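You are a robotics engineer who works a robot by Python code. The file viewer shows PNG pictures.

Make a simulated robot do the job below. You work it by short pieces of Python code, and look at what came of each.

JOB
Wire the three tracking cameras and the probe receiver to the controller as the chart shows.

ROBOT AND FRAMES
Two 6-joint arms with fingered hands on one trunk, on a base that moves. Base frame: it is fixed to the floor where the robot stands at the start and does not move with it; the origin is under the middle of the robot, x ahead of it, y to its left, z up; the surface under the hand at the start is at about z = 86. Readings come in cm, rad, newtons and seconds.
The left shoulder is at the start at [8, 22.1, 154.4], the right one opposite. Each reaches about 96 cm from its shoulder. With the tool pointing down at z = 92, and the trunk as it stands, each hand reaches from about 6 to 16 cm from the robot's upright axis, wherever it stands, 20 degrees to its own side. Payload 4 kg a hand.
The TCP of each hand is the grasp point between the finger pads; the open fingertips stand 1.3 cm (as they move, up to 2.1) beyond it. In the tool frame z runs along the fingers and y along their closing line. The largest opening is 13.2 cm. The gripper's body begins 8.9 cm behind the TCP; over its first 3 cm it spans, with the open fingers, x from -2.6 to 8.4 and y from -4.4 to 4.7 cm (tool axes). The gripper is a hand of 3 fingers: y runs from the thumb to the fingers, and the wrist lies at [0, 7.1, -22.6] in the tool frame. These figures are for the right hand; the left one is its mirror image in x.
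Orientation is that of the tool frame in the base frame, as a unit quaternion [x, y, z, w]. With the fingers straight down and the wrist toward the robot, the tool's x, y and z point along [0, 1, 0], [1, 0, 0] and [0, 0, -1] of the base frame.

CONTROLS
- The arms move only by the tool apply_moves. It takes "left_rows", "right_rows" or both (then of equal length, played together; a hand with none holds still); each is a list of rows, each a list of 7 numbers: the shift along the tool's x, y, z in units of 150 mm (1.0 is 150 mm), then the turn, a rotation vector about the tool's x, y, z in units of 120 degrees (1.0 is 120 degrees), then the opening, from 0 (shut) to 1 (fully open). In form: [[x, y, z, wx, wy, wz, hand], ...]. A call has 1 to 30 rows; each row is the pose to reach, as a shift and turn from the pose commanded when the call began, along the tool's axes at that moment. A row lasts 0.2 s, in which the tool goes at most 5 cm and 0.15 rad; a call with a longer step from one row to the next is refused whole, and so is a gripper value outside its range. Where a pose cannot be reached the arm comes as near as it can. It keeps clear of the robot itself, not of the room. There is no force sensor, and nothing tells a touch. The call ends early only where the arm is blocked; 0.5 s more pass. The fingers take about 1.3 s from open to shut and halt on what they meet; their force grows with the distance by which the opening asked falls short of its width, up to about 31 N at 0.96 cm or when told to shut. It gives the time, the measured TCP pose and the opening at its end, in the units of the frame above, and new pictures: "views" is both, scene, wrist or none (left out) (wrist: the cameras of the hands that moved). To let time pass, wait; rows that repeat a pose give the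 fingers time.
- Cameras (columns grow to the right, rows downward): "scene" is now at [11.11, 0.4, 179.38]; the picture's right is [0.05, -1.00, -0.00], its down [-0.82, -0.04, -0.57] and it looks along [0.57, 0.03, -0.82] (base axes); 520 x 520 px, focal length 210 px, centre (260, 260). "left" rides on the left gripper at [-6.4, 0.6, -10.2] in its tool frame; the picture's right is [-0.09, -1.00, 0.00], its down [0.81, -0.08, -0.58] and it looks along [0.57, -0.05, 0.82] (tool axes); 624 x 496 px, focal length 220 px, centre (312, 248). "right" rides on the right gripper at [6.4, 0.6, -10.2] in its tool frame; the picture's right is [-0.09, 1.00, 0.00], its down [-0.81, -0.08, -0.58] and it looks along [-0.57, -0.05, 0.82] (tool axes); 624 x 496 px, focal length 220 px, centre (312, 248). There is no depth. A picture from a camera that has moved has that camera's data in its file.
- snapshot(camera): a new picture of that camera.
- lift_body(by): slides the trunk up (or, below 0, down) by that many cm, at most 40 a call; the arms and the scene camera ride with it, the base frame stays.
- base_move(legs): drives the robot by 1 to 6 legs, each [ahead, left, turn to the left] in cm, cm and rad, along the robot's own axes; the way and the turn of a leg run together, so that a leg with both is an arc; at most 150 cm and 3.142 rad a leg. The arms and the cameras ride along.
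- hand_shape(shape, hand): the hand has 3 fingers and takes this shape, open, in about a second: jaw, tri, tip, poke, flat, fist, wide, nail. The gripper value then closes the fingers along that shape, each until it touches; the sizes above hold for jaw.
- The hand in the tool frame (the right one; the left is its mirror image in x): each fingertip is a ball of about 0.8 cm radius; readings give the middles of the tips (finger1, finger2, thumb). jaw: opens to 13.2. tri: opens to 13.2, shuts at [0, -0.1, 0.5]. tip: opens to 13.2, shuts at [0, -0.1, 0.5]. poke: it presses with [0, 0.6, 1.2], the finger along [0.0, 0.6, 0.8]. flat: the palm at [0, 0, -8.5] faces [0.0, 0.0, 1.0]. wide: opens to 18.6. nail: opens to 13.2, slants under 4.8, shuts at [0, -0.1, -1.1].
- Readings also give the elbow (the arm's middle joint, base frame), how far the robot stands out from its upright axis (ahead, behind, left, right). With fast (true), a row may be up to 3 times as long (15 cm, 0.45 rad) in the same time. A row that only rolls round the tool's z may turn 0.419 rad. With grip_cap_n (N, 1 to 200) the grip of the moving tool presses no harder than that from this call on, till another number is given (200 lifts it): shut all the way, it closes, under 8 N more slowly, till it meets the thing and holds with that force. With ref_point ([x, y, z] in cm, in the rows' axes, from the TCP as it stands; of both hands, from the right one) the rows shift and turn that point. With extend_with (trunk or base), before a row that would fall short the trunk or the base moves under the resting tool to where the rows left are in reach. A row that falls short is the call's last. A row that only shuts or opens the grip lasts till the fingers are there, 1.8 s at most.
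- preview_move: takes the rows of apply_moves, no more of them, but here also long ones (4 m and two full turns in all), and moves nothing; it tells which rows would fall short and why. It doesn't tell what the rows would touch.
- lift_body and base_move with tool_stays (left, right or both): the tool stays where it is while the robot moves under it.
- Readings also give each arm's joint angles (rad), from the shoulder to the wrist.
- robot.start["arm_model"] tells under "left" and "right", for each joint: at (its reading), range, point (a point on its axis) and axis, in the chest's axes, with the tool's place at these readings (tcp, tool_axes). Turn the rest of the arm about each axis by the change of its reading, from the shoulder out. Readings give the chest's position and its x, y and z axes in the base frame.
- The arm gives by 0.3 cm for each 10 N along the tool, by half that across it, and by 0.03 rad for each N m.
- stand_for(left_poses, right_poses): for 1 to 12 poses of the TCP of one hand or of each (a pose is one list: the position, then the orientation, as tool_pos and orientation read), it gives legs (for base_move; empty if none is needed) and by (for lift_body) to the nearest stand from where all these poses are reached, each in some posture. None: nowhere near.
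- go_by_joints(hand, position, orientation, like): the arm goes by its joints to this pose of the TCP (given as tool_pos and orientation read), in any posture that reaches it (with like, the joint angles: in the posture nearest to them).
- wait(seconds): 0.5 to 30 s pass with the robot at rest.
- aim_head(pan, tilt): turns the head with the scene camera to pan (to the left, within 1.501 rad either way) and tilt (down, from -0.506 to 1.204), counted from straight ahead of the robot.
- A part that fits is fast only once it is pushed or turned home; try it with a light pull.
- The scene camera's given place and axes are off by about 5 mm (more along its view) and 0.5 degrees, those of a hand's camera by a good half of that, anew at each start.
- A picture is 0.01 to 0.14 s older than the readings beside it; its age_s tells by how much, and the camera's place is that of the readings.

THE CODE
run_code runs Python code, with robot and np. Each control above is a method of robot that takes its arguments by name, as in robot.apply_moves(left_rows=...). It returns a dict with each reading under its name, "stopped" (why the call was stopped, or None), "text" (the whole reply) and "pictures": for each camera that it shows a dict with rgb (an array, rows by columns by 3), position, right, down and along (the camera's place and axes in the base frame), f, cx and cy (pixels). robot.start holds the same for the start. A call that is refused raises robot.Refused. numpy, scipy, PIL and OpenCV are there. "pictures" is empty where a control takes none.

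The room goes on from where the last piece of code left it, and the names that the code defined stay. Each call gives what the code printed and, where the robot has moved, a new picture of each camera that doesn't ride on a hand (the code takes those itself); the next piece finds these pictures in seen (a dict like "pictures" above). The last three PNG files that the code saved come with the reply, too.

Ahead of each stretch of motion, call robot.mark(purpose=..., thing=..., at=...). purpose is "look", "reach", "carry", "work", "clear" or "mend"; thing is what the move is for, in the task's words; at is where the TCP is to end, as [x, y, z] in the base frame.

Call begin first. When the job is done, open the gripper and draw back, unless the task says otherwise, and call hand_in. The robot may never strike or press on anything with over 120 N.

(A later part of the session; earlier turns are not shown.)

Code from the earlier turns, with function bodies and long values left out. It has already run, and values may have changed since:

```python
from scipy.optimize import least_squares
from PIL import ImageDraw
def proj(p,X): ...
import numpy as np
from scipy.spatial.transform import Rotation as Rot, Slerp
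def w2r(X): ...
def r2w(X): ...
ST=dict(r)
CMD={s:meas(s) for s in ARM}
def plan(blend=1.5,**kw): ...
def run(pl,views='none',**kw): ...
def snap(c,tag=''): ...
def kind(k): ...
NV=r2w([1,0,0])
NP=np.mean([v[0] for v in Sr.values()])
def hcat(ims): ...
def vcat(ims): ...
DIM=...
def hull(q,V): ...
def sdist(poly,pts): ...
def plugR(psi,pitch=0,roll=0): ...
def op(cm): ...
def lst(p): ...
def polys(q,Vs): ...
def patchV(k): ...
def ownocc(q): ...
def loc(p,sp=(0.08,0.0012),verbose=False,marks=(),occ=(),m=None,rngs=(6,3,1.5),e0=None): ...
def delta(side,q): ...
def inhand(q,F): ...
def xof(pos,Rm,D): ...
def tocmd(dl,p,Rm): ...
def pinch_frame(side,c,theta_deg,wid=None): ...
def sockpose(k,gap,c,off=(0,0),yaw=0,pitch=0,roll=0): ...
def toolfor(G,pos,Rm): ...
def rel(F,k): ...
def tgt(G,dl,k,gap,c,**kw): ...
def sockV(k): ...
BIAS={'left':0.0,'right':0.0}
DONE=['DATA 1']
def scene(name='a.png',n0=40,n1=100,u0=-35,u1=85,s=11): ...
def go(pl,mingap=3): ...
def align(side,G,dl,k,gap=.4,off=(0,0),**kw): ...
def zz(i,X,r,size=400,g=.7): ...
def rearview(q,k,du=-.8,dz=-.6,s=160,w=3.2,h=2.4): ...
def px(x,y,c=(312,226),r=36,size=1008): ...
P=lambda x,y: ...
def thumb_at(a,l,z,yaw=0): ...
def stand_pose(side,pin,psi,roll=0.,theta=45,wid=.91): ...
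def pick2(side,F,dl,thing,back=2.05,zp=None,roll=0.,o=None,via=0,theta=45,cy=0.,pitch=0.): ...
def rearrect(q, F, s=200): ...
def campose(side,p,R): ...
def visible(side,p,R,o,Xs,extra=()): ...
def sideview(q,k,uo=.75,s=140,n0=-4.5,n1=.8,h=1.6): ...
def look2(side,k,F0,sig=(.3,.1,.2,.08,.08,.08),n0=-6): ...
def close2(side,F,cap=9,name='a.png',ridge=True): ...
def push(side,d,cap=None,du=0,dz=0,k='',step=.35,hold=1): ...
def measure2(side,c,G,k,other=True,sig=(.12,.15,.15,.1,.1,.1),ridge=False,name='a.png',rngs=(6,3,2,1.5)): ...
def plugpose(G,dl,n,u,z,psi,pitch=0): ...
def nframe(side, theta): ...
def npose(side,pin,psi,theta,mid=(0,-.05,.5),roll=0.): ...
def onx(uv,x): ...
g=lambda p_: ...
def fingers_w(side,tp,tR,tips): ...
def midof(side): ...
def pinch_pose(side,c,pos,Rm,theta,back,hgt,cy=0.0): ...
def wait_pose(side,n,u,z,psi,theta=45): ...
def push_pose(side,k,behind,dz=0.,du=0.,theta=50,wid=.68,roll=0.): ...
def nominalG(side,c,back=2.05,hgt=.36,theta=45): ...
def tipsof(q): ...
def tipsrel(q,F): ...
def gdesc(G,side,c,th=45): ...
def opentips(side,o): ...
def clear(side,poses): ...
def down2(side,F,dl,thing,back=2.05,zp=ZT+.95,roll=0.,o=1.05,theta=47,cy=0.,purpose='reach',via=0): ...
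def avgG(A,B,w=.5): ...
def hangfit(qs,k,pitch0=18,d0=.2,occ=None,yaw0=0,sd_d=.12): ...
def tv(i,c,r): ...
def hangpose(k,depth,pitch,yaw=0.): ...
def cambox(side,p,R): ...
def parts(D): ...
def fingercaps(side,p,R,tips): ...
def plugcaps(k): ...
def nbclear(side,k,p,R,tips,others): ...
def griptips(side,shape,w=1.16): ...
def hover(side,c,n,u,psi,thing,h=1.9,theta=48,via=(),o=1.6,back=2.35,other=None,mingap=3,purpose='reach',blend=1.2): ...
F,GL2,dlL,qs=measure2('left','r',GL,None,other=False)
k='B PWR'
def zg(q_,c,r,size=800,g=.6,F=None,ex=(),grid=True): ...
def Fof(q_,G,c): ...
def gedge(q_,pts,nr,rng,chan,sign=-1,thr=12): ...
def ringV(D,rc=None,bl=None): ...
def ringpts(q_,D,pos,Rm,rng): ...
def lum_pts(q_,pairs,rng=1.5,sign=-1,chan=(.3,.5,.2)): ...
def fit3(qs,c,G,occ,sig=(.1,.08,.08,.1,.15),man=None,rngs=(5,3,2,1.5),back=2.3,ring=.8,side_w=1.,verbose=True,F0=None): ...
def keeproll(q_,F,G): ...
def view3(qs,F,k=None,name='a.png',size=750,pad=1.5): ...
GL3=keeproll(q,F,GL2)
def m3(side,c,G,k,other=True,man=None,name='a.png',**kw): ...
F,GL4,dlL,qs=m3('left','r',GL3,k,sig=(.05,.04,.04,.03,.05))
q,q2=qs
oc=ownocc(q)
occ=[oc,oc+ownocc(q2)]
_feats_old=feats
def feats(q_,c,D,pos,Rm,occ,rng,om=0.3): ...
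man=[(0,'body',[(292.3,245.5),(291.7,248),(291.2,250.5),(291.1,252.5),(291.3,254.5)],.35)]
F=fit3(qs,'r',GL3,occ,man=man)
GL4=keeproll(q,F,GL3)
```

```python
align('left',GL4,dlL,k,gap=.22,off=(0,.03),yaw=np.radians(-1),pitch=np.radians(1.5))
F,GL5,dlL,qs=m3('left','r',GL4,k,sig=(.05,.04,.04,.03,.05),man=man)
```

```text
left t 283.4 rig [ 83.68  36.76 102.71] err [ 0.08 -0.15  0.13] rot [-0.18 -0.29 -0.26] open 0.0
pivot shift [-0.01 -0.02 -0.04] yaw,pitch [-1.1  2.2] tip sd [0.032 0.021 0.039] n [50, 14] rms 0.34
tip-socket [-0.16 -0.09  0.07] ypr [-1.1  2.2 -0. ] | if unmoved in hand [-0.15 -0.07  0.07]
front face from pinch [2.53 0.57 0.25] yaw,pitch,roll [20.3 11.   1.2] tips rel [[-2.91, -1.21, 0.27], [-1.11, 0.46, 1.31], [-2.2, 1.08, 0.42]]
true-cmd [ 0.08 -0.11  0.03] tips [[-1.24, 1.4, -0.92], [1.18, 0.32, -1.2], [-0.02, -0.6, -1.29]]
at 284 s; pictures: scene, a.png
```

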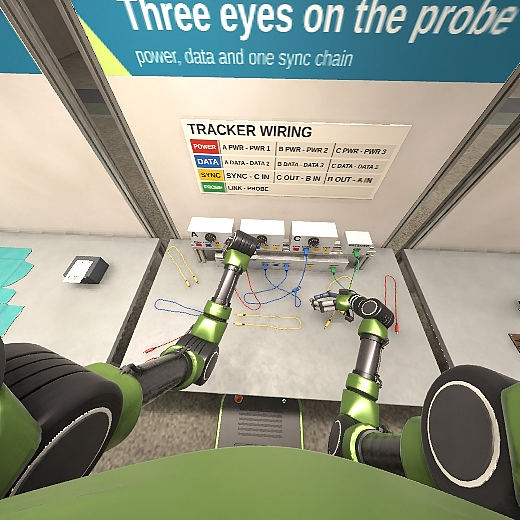

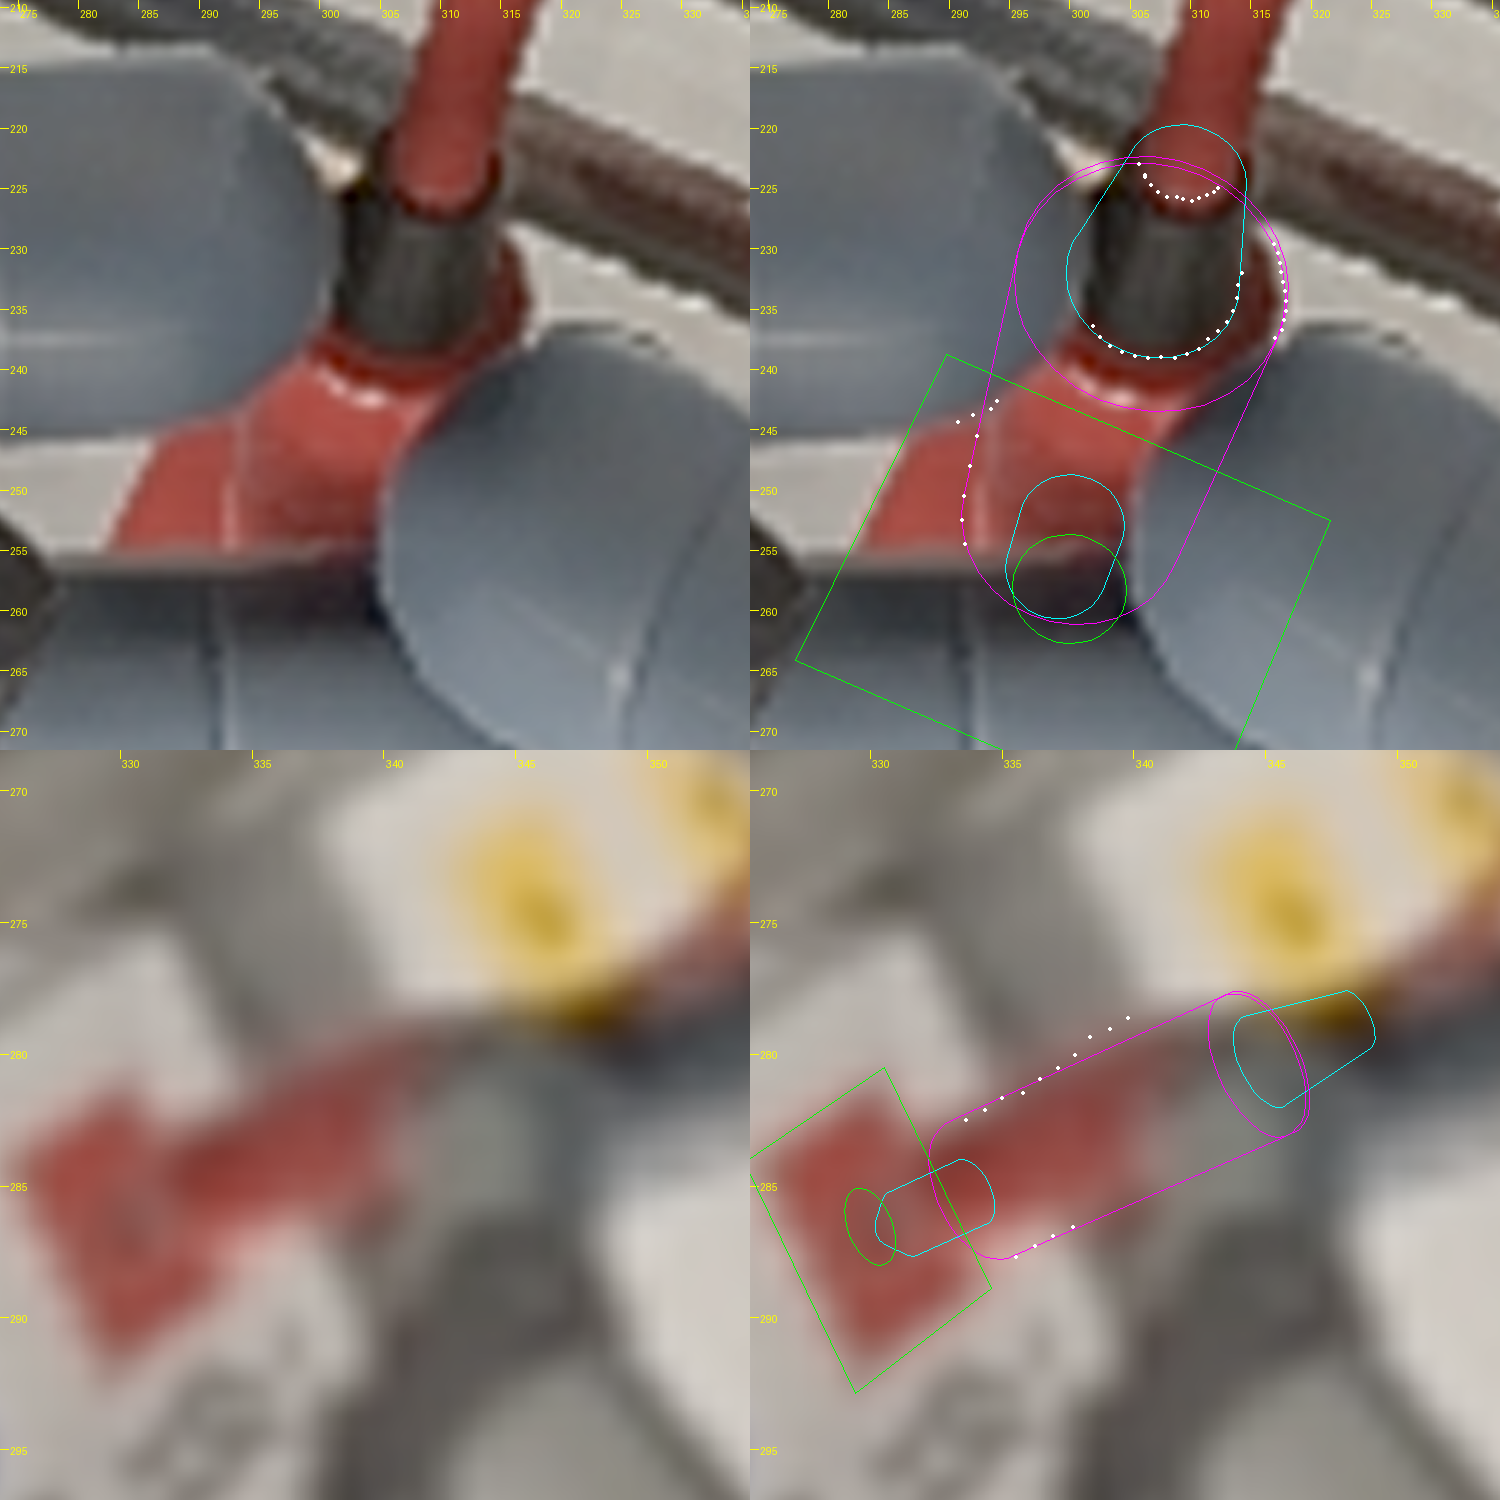

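```python
q,q2=qs; oc=ownocc(q); occ=[oc,oc+ownocc(q2)]
man=[(0,'body',[(293.4,245.5),(293.,248),(292.5,250.5),(292.4,252.5),(292.4,254.5)],.35)]
F=fit3(qs,'r',GL4,occ,man=man); print(rel(F,k)); GL5=keeproll(q,F,GL4); print(*gdesc(GL5,'left','r'),tipsrel(q,F).round(2).tolist())
e=rel(F,k)[1]
push('left',.8,du=float(-e[1]),dz=float(-e[2]*.7),k=k,step=.2,hold=0)
F,GL6,d6,qs=m3('left','r',GL5,k,sig=(.15,.08,.1,.08,.1)); print('lag',w2r(d6[0]-dlL[0]).round(2))
```

```text
pivot shift [ 0.01  0.   -0.04] yaw,pitch [0.7 2.3] tip sd [0.054 0.022 0.042] n [52, 14] rms 0.21
('tip-socket', array([-0.15,  0.03,  0.07]), 'ypr', array([0.7, 2.3, 0. ]))
front face from pinch [2.52 0.66 0.25] yaw,pitch,roll [22.1 11.1  0.9] [[-2.97, -1.2, 0.28], [-1.11, 0.4, 1.32], [-2.18, 1.06, 0.42]]
left t 284.8 rig [ 84.08  36.74 102.54] err [-0.32 -0.14  0.01] rot [-0.35 -0.05 -0.22] open 0.0
pivot shift [-0.09  0.   -0.08] yaw,pitch [1.2 4.1] tip sd [0.08  0.053 0.064] n [52, 11] rms 0.26
tip-socket [0.22 0.09 0.01] ypr [1.2 4.1 0. ] | if unmoved in hand [ 0.32  0.06 -0.02]
front face from pinch [2.42 0.65 0.24] yaw,pitch,roll [22.5 13.1  0.8] tips rel [[-2.91, -1.15, 0.59], [-0.92, 0.52, 1.37], [-2.06, 1.05, 0.49]]
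true-cmd [-0.25 -0.05 -0.  ] tips [[-1.17, 1.42, -1.14], [1.26, 0.21, -1.23], [-0.02, -0.6, -1.29]]
lag [-0.33  0.07 -0.03]
at 285 s; pictures: scene, a.png
```

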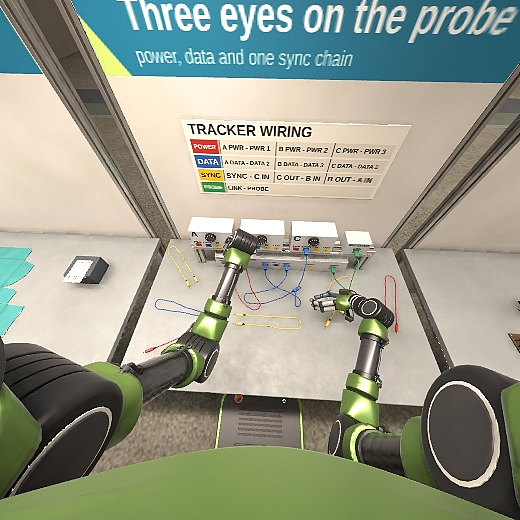

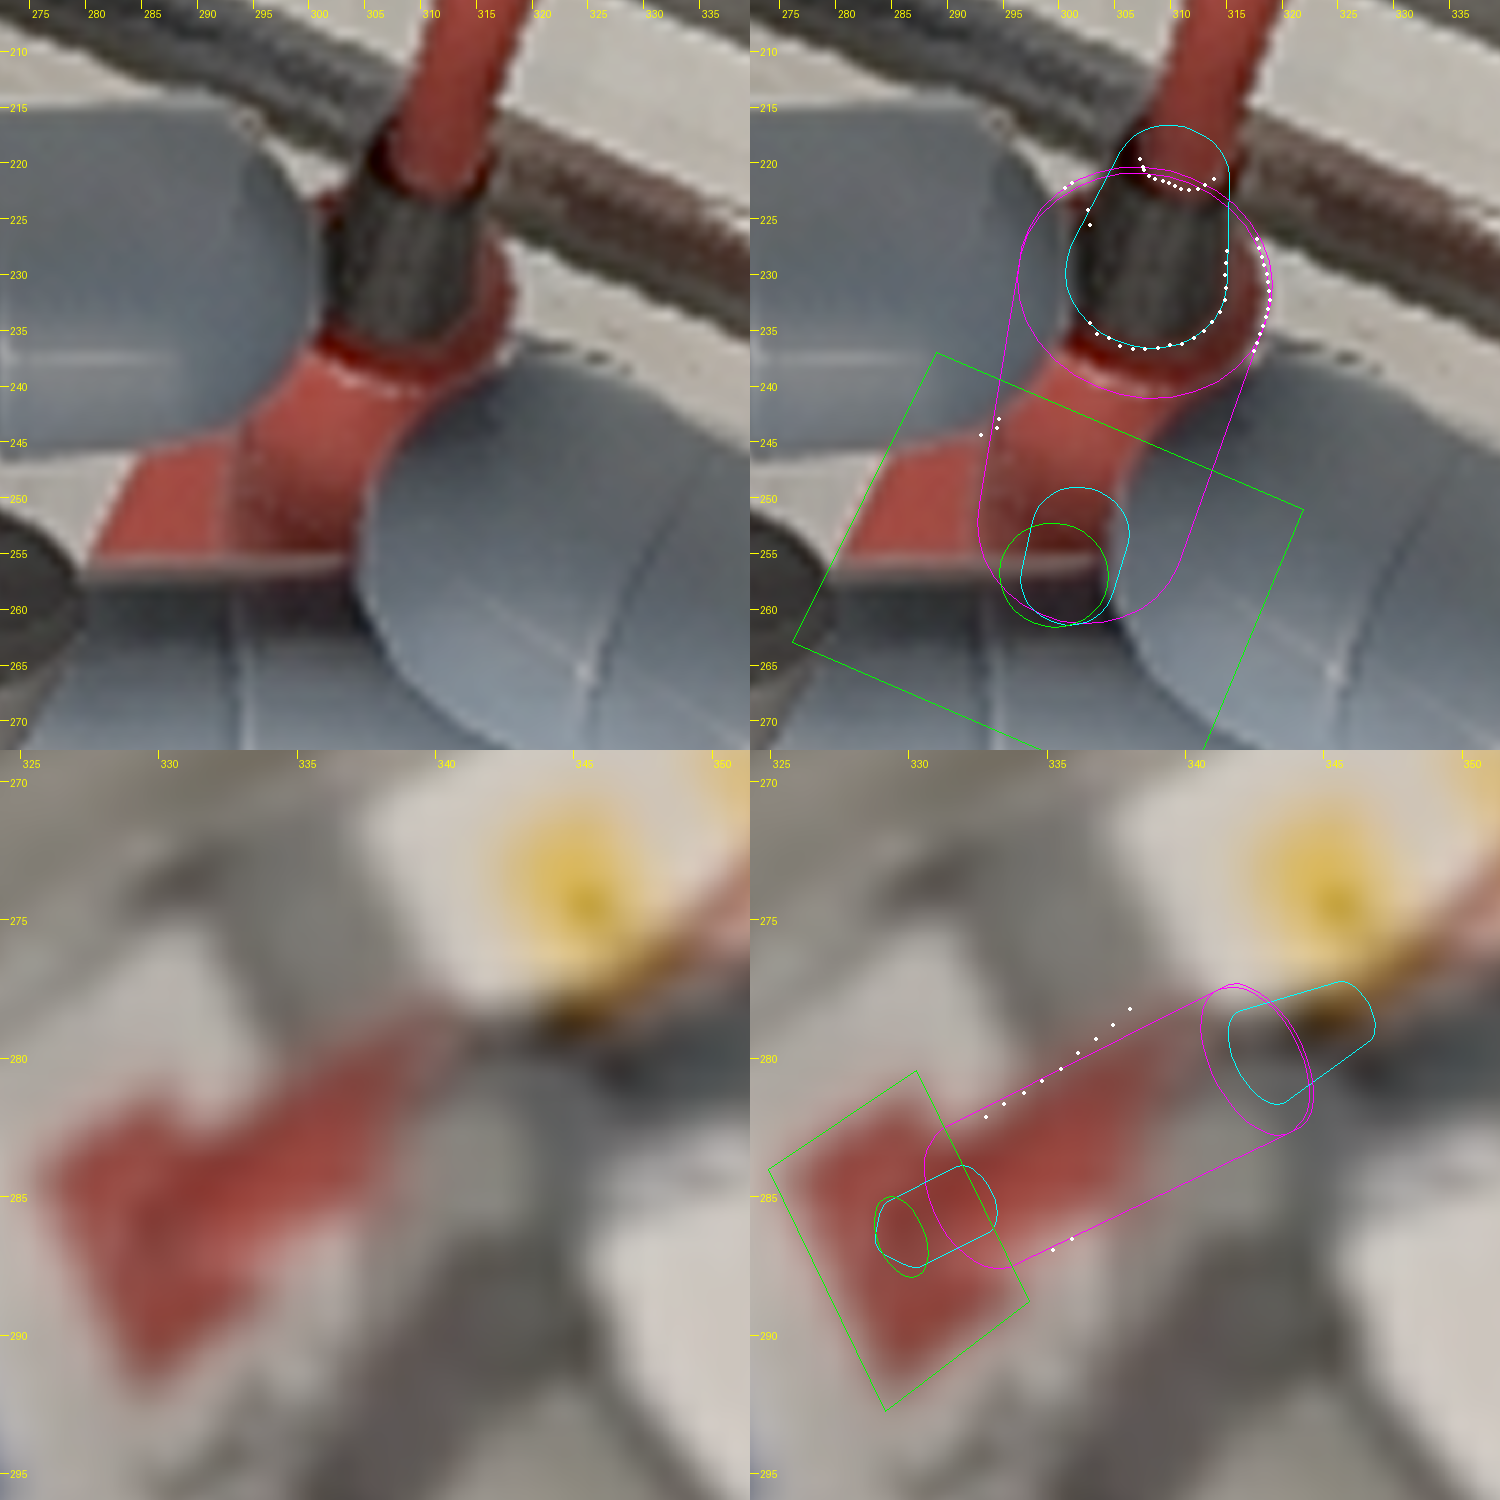

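```python
p0,R0=CMD['left']; dl0=(r2w([.03,-.05,0]),dlL[1])
hp,hR=hangpose(k,.3,10); g_=tocmd(dl0,*pinch_pose('left','g',hp,hR,50,3.45,0))
robot.mark(purpose='work',thing='red power plug in B PWR: grip its rear end',at=lst(g_[0]))
p1=p0+r2w([-.25,0,.1])
rows=[(p1,R0,0.),(p1,R0,op(1.3))]; run({'left':rows})
q=loc(snap('left'),sp=(.15,.002)); q2=loc(snap('right'),sp=(.15,.002),occ=ownocc(q))
Fh=hangfit([q,q2],k,8,.3,occ=[ownocc(q),ownocc(q)+ownocc(q2)],sd_d=.15); print(tipsrel(q,Fh).round(2).tolist(),w2r(delta('left',q)[0]).round(2)); view3([q,q2],Fh,k)
```

```text
left t 286.0 rig [ 84.1   36.78 102.77] err [-0.05 -0.1   0.14] rot [-0.23 -0.23 -0.04] open 1.28
r mid [ 84.32  36.49 102.14] ypr [ 1.1 16.   0. ] sd [0.04 0.01 0.02] [0.3 0.4 0. ] n [105, 14] rms 0.23 bias [-0.07 -0.01] bw 0.75
('tip-socket', array([0.19, 0.01, 0.04]), 'ypr', array([ 1.1, 16. ,  0. ]))
[[-2.6, -1.34, 1.38], [-0.42, -0.48, 2.0], [-1.88, 1.8, 0.85]] [ 0.02 -0.11  0.05]
at 286 s; pictures: scene, a.png
```

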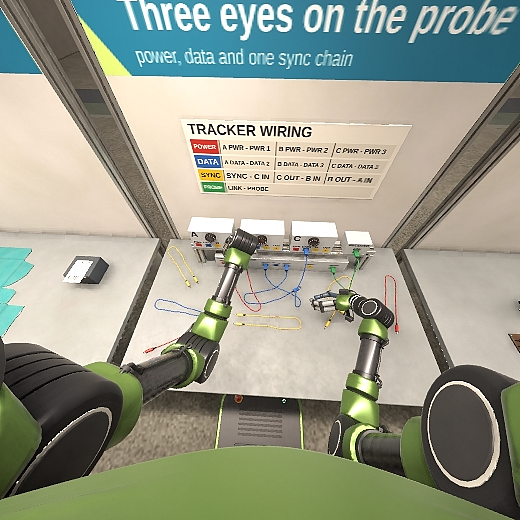

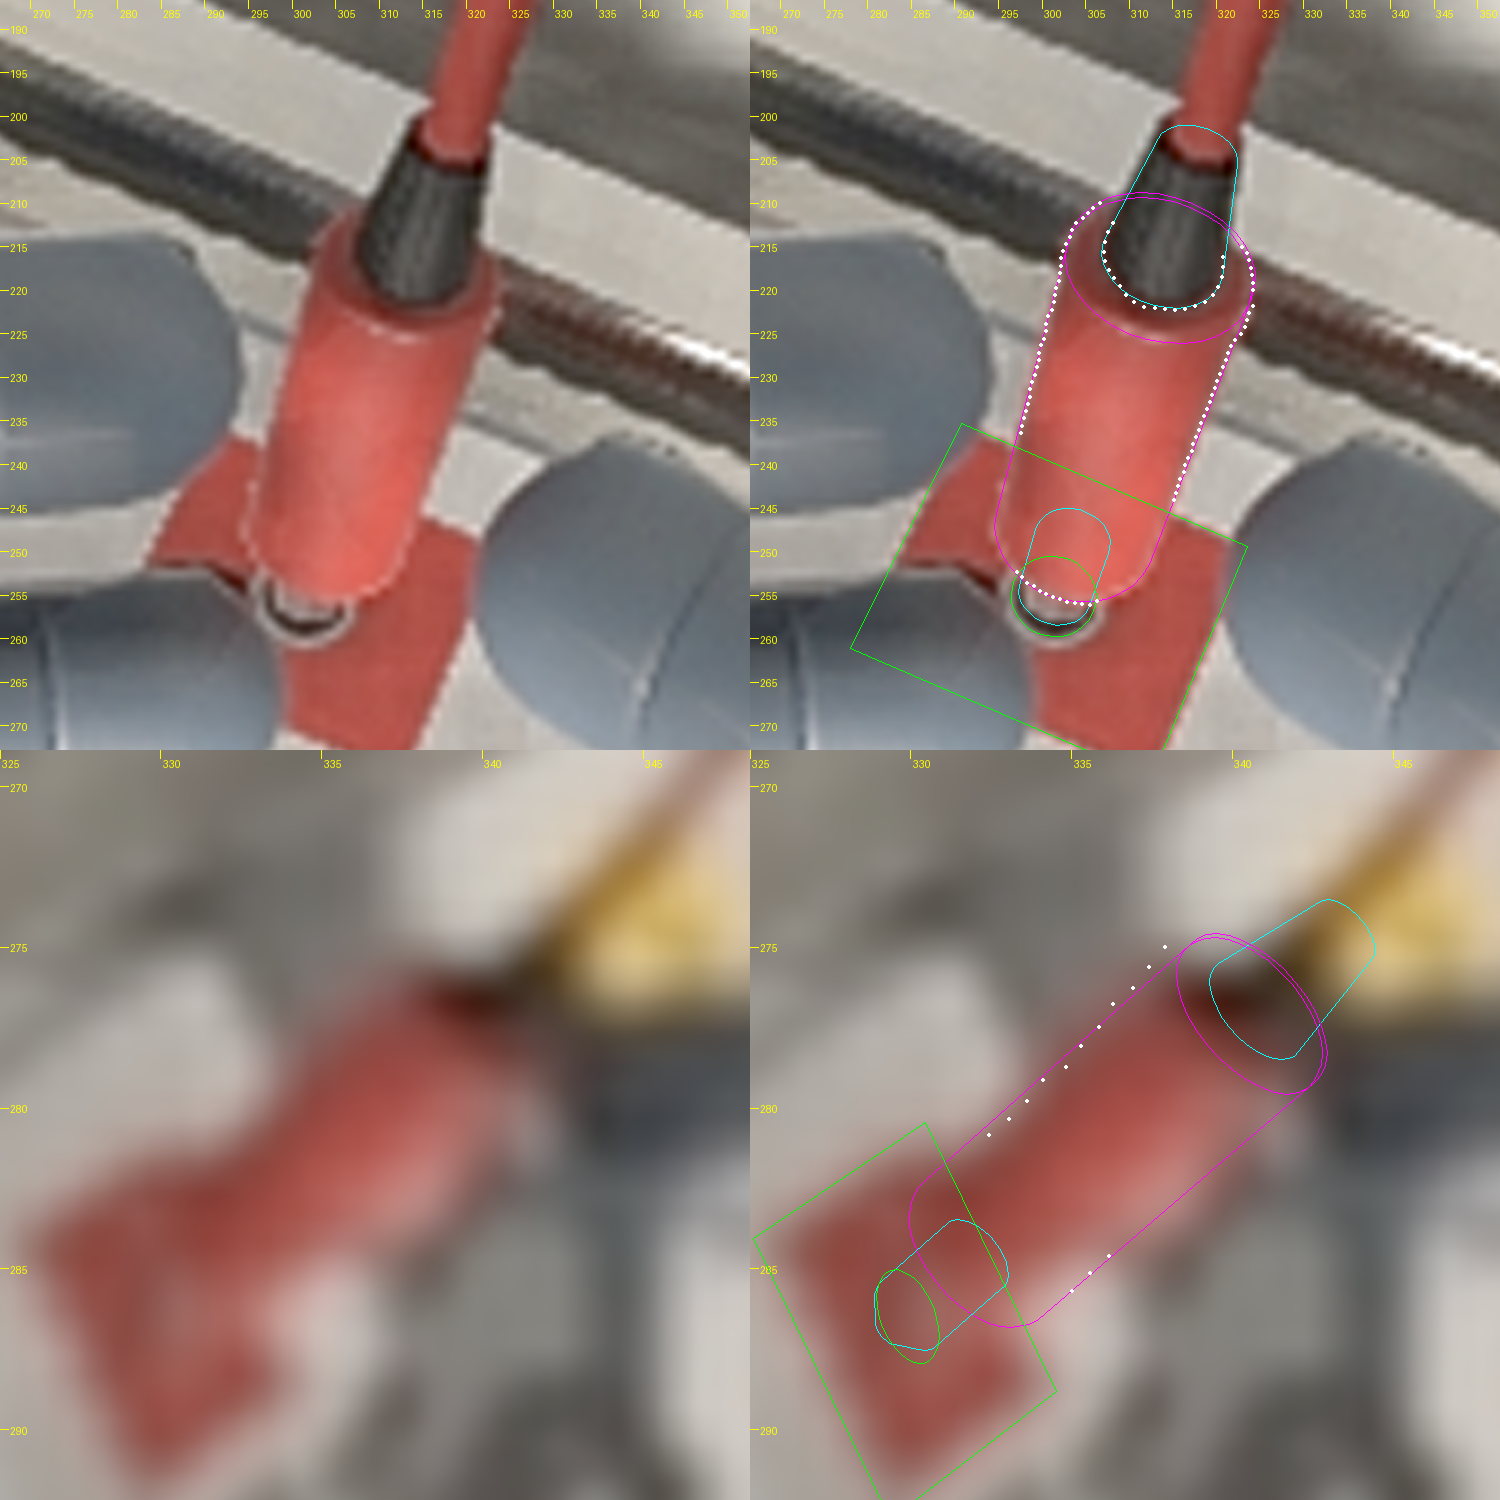

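```python
def bootpose(side,pos,Rm,back=3.55,hgt=-.03,theta=49,roll=0.,cy=0.):
    M,dy=pinch_frame(side,'g',theta,wid=.68); tR=Rm@Rot.from_euler('x',roll,degrees=True).as_matrix()@M.T
    return pos+Rm@np.array([-back,cy,hgt])-tR@midof(side),tR
def plugclear(side,poses,pos,Rm,c,dl=None):
    D=DIM[c]; A=np.array([np.r_[pos-Rm[:,0]*x,r] for x,r in [(x,D['w']/2) for x in np.linspace(.1,D['L']-.3,8)]+[(D['L']+.3,.35),(D['L']+.8,.26)]]); o=[]
    for p,R,op_ in poses:
        C=fingercaps(side,p+(dl[0] if dl else 0),R,opentips(side,op_*13.2)); o.append(round(float((np.linalg.norm(C[:,None,:3]-A[None,:,:3],axis=2)-C[:,None,3]-A[None,:,3]).min()),2))
    return o
dlL=(r2w([.03,-.03,0]),delta('left',q)[1])
g_=tocmd(dlL,*bootpose('left',Fh['pos'],Fh['R']))
p0,R0=CMD['left']
pl=plan(blend=.8,left=[((p0+g_[0])/2+r2w([-.3,0,.3]),Slerp([0,1],Rot.from_matrix([R0,g_[1]]))(.55).as_matrix(),op(1.4),.6),(*g_,op(.95),.5)]); pc=plugclear('left',pl['left'],Fh['pos'],Fh['R'],'r',dlL); print(pc)
if min(pc)>-.05:
    robot.mark(purpose='work',thing='red power plug in B PWR: grip its rear end',at=lst(g_[0])); go(pl)
    q=loc(snap('left'),sp=(.15,.002)); q2=loc(snap('right'),sp=(.15,.002),occ=ownocc(q))
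    F1=hangfit([q,q2],k,16,.19,occ=[ownocc(q),ownocc(q)+ownocc(q2)],sd_d=.05); print(tipsrel(q,F1).round(2).tolist(),tipsrel(q,Fh).round(2).tolist(),w2r(delta('left',q)[0]).round(2)); view3([q,q2],F1,k)
```

```text
[0.33, 0.35, 0.37, 0.41, 0.45, 0.42, 0.33, 0.26, 0.21, 0.18, 0.17]
left rows 11 min margin [1.39 1.27 0.87 2.03 0.4  2.02] max step 0.1 end q [-0.48  0.12  0.    1.61 -0.83 -1.5  -0.13]
arm gap 19.1
left t 288.7 rig [ 83.13  36.72 101.7 ] err [-0.04 -0.16  0.05] rot [ 0.09  0.04 -0.21] open 0.91
r mid [ 84.31  36.46 102.09] ypr [ 2.  17.8 -0. ] sd [0.05 0.02 0.01] [0.6 0.5 0. ] n [47, 3] rms 0.28 bias [0.08 0.02] bw 0.77
('tip-socket', array([0.15, 0.02, 0.06]), 'ypr', array([ 2. , 17.8, -0. ]))
[[-3.38, -1.48, 0.17], [-2.12, -0.07, 1.68], [-3.85, 1.47, -0.14]] [[-3.38, -1.53, 0.06], [-2.19, -0.1, 1.62], [-3.89, 1.41, -0.25]] [-0.02 -0.1  -0.05]
at 289 s; pictures: scene, a.png
```

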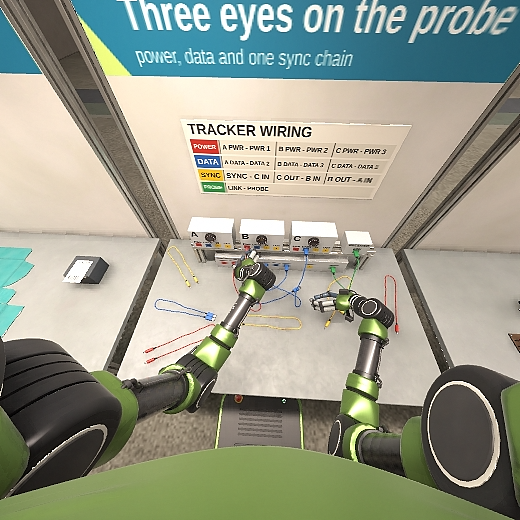

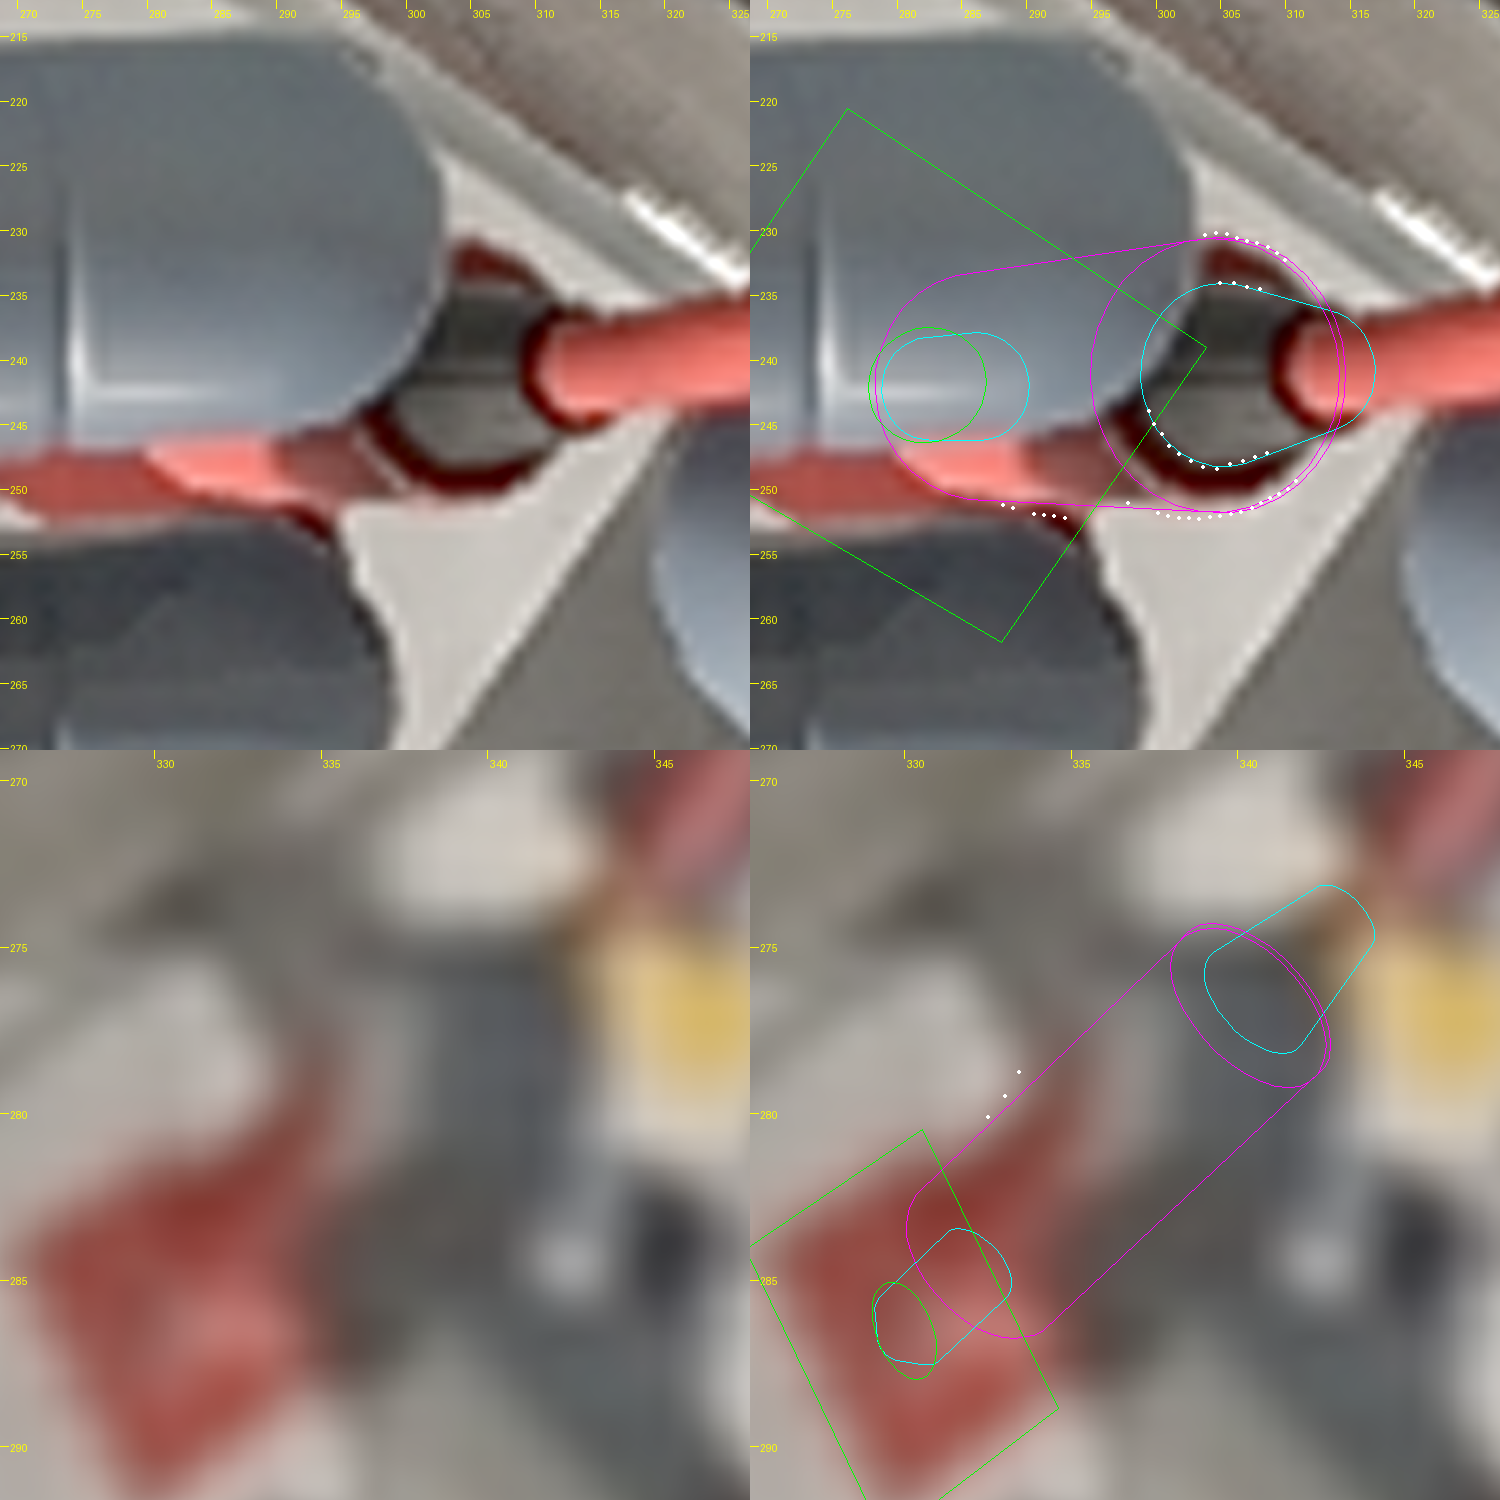

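```python
def bootin(side,k,q,pitch,depth,yaw=0.,d1=.75,cap=13,dz=.08,du=0.):
    dl=delta(side,q); hp,hR=hangpose(k,depth,pitch,yaw); G=inhand(q,dict(pos=hp,R=hR)); p0,R0=CMD[side]
    robot.mark(purpose='work',thing='plug into '+k+': press home',at=lst(tgt(G,dl,k,-DIM[kind(k)]['nl'],kind(k))[0]))
    run({side:[(p0,R0,0.)]},grip_cap_n=cap); print('tips',ST[side+'_fingertips'])
    n=max(2,int(np.ceil(pitch/3.5))); rows=[]
    for t in np.linspace(0,1,n+1)[1:]:
        p_,R_=tocmd(dl,*toolfor(G,*hangpose(k,depth+.15*t,pitch*(1-t),yaw*(1-t)))); rows.append((p_+r2w([0,du*t,dz*t]),R_,0.))
    m=int(np.ceil(d1/.25)); rows+=[(rows[n-1][0]+NV*d1*i/m,rows[n-1][1],0.) for i in range(1,m+1)]
    run({side:rows}); return G,dl
def lookb(side,k,dl,depth=None,name='a.png'):
    o='left' if side=='right' else 'right'; c=kind(k); q=loc(snap(side),sp=(.15,.002)); q2=loc(snap(o),sp=(.15,.002),occ=ownocc(q))
    pos,Rm=sockpose(k,-(DIM[c]['nl'] if depth is None else depth),c); Fi=dict(pos=pos,R=Rm,D=DIM[c],c=c,x=xof(pos,Rm,DIM[c]),E=[np.zeros((0,2))]*2)
    print('lag',w2r(delta(side,q)[0]-dl[0]).round(2),'tips',ST[side+'_fingertips'],'rel seated plug',tipsrel(q,Fi).round(2).tolist()); view3([q,q2],Fi,k,name,size=600); return [q,q2]
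Gb,dlL=bootin('left',k,q,17.2,.17,1.6)
qs=lookb('left',k,dlL)
```

```text
left t 289.8 rig [ 83.11  36.68 101.67] err [-0.06 -0.2   0.02] rot [ 0.03  0.05 -0.12] open 0.0
tips [[-1.15, 0.73, -0.99], [1.27, 0.29, -1.28], [-0.07, -0.51, -1.45]]
left t 291.9 rig [ 83.36  36.84 102.69] err [-0.52 -0.13 -0.08] rot [-0.02  0.34 -0.13] open 0.0
lag [-0.39  0.01 -0.07] tips [[-1.23, 0.68, -1.1], [1.27, 0.29, -1.28], [-0.02, -0.53, -1.51]] rel seated plug [[-3.9, -0.98, -0.03], [-2.84, 0.76, 1.49], [-3.99, 0.73, 0.44]]
at 292 s; pictures: scene, a.png
```

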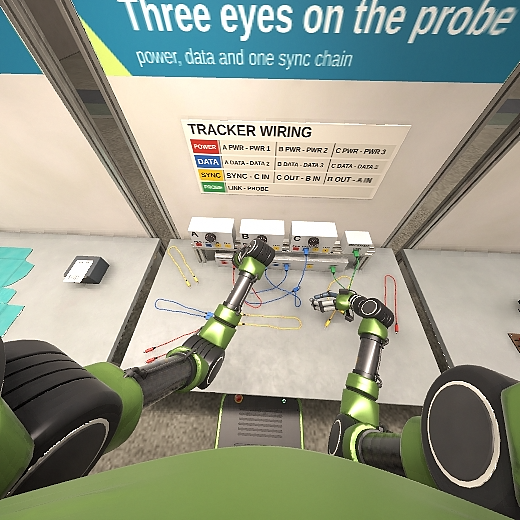

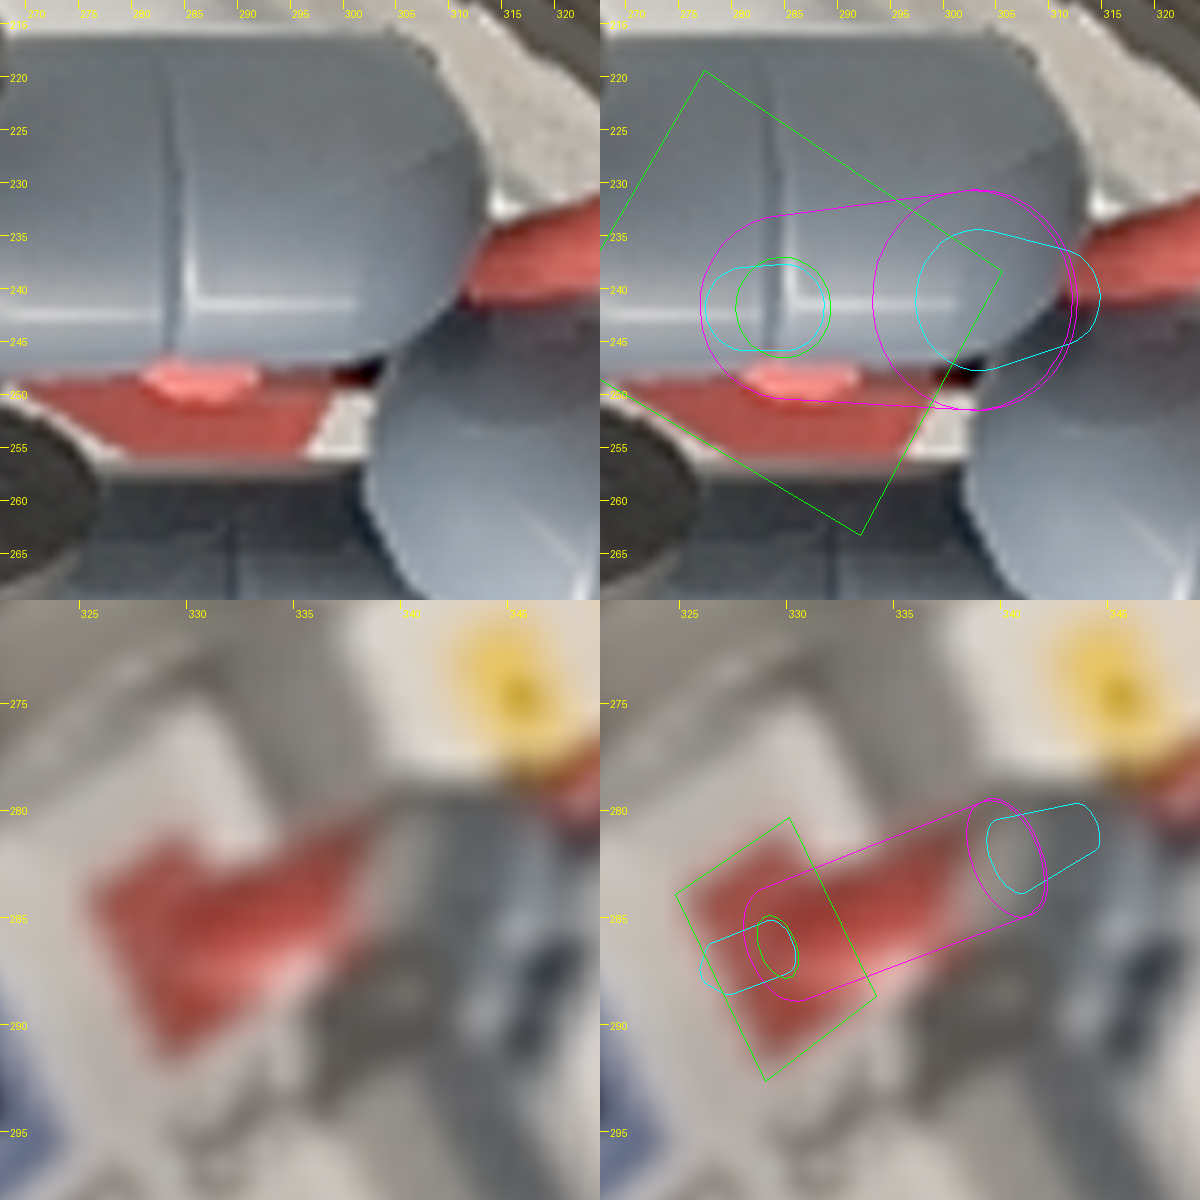

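```python
push('left',.75,dz=.18,k=k,step=.25)
qs=lookb('left',k,dlL)
```

```text
left t 292.9 rig [ 83.9   36.88 102.81] err [-0.73 -0.09 -0.14] rot [ 0.03  0.53 -0.13] open 0.0
lag [-0.68  0.01 -0.13] tips [[-1.23, 0.68, -1.1], [1.27, 0.29, -1.28], [-0.02, -0.53, -1.51]] rel seated plug [[-3.43, -0.97, 0.09], [-2.36, 0.77, 1.61], [-3.52, 0.74, 0.56]]
at 293 s; pictures: scene, a.png
```

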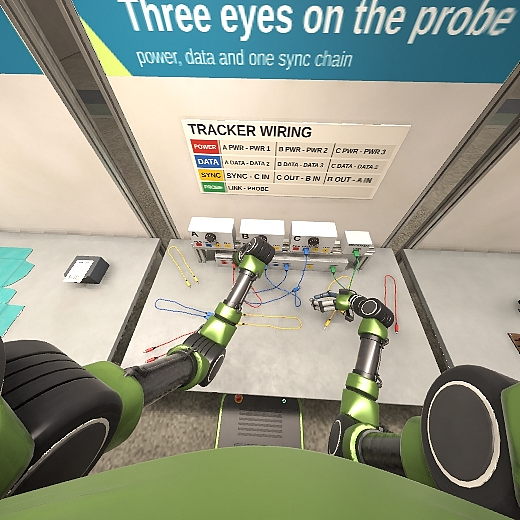

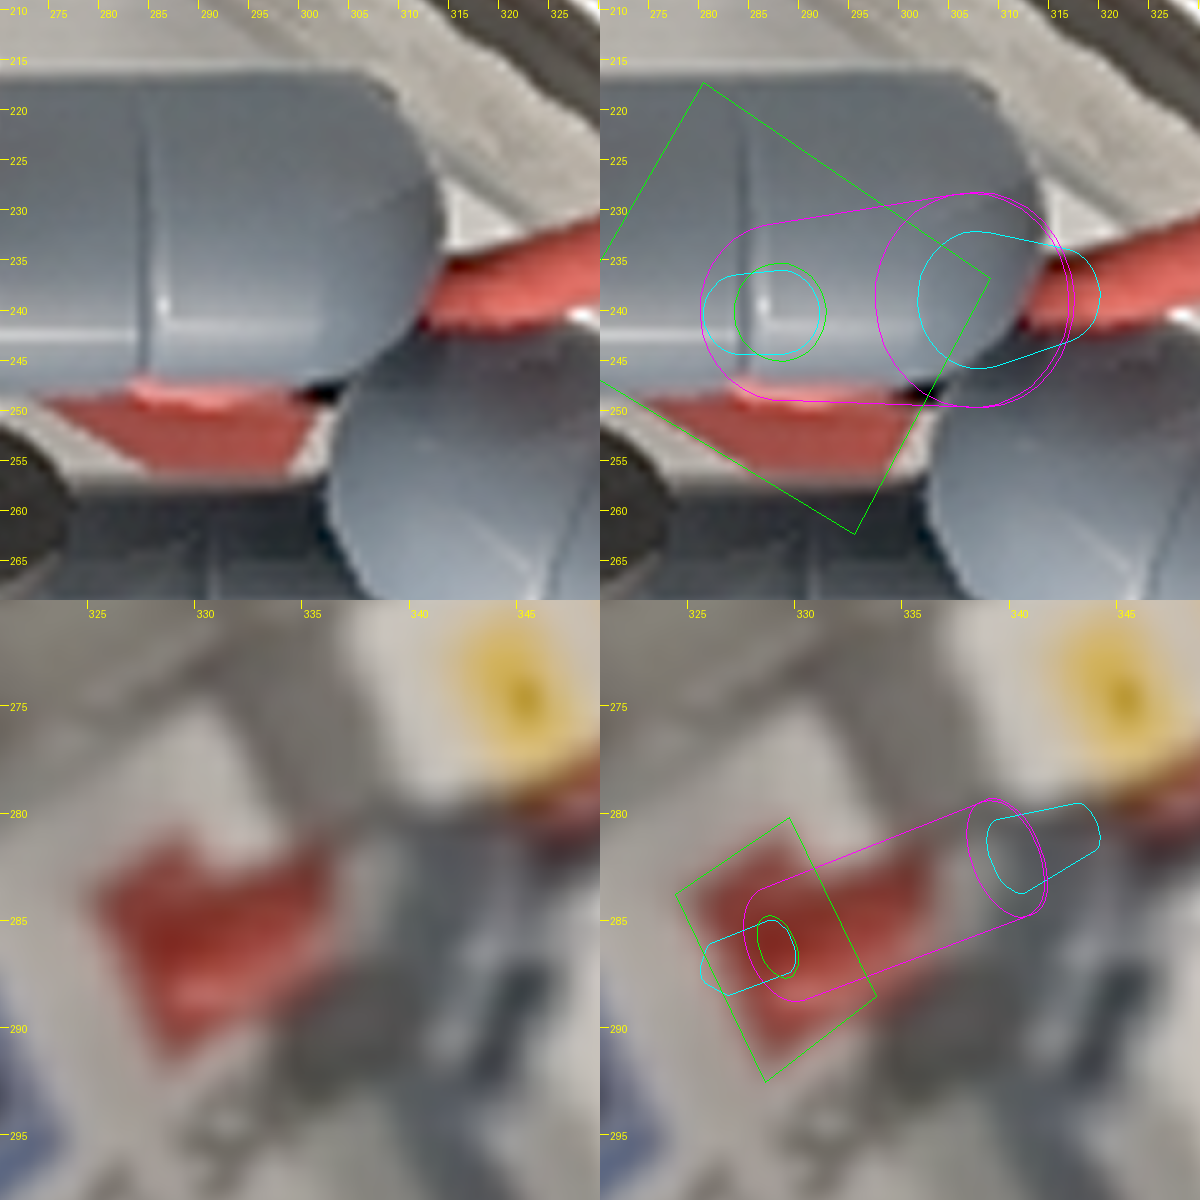

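```python
push('left',-1.15,dz=-.2,k=k,step=.35)
q=loc(snap('left'),sp=(.15,.002)); print('lag',w2r(delta('left',q)[0]-dlL[0]).round(2),ST['left_fingertips'])
p0,R0=CMD['left']; p1,R1=wait_pose('left',77.5,31.5,106,-25,42)
robot.mark(purpose='clear',thing='red power plug in B PWR',at=lst(p1))
go(plan(blend=.8,left=[(p0+r2w([0,0,.05]),R0,op(1.0),.5),(p0+r2w([-1.2,0,1.5]),R0,op(1.8),.5),(p1,R1,op(2.),.8)]))
def flush(side,k,name='a.png',other=True,pitch=0):
    o='left' if side=='right' else 'right'; c=kind(k); q=loc(snap(side),sp=(.15,.002)); qs=[q]; occ=[ownocc(q)]
    if other: q2=loc(snap(o),sp=(.15,.002),occ=occ[0]); qs.append(q2); occ.append(occ[0]+ownocc(q2))
    F=hangfit(qs,k,pitch,DIM[c]['nl'],occ=occ,sd_d=.3); print(k,'gap %.2f +- %.2f'%(NP-w2r(F['pos'])[0],F['sd'][0]))
    Fi=dict(F); Fi['pos']=F['pos']+F['R'][:,0]*(NP-w2r(F['pos'])[0]); view3(qs,Fi,k,name,size=600); return qs
qs=flush('left',k); scene('b.png')
```

```text
left t 294.3 rig [ 83.73  37.03 102.86] err [0.24 0.06 0.11] rot [-0.08  0.07 -0.02] open 0.0
lag [0.32 0.11 0.05] [[-1.24, 0.69, -0.93], [1.27, 0.29, -1.28], [0.01, -0.5, -1.35]]
left rows 8 min margin [1.39 1.29 0.69 2.15 0.23 2.03] max step 0.1 end q [-0.48  0.14  0.    1.87 -0.65 -1.67 -0.98]
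arm gap 22.8
left t 296.9 rig [ 78.39  31.38 105.8 ] err [-0.06 -0.02  0.01] rot [-0.26  0.16  0.05] open 1.92
r mid [ 84.55  36.46 102.87] ypr [ 1.8 -2.9  0. ] sd [0.11 0.02 0.02] [0.7 1.  0. ] n [17, 20] rms 0.38 bias [-0.06 -0.02] bw 0.69
('tip-socket', array([ 0.5 ,  0.01, -0.  ]), 'ypr', array([ 1.8, -2.9,  0. ]))
B PWR gap 0.42 +- 0.11
at 297 s; pictures: scene, a.png, b.png
```

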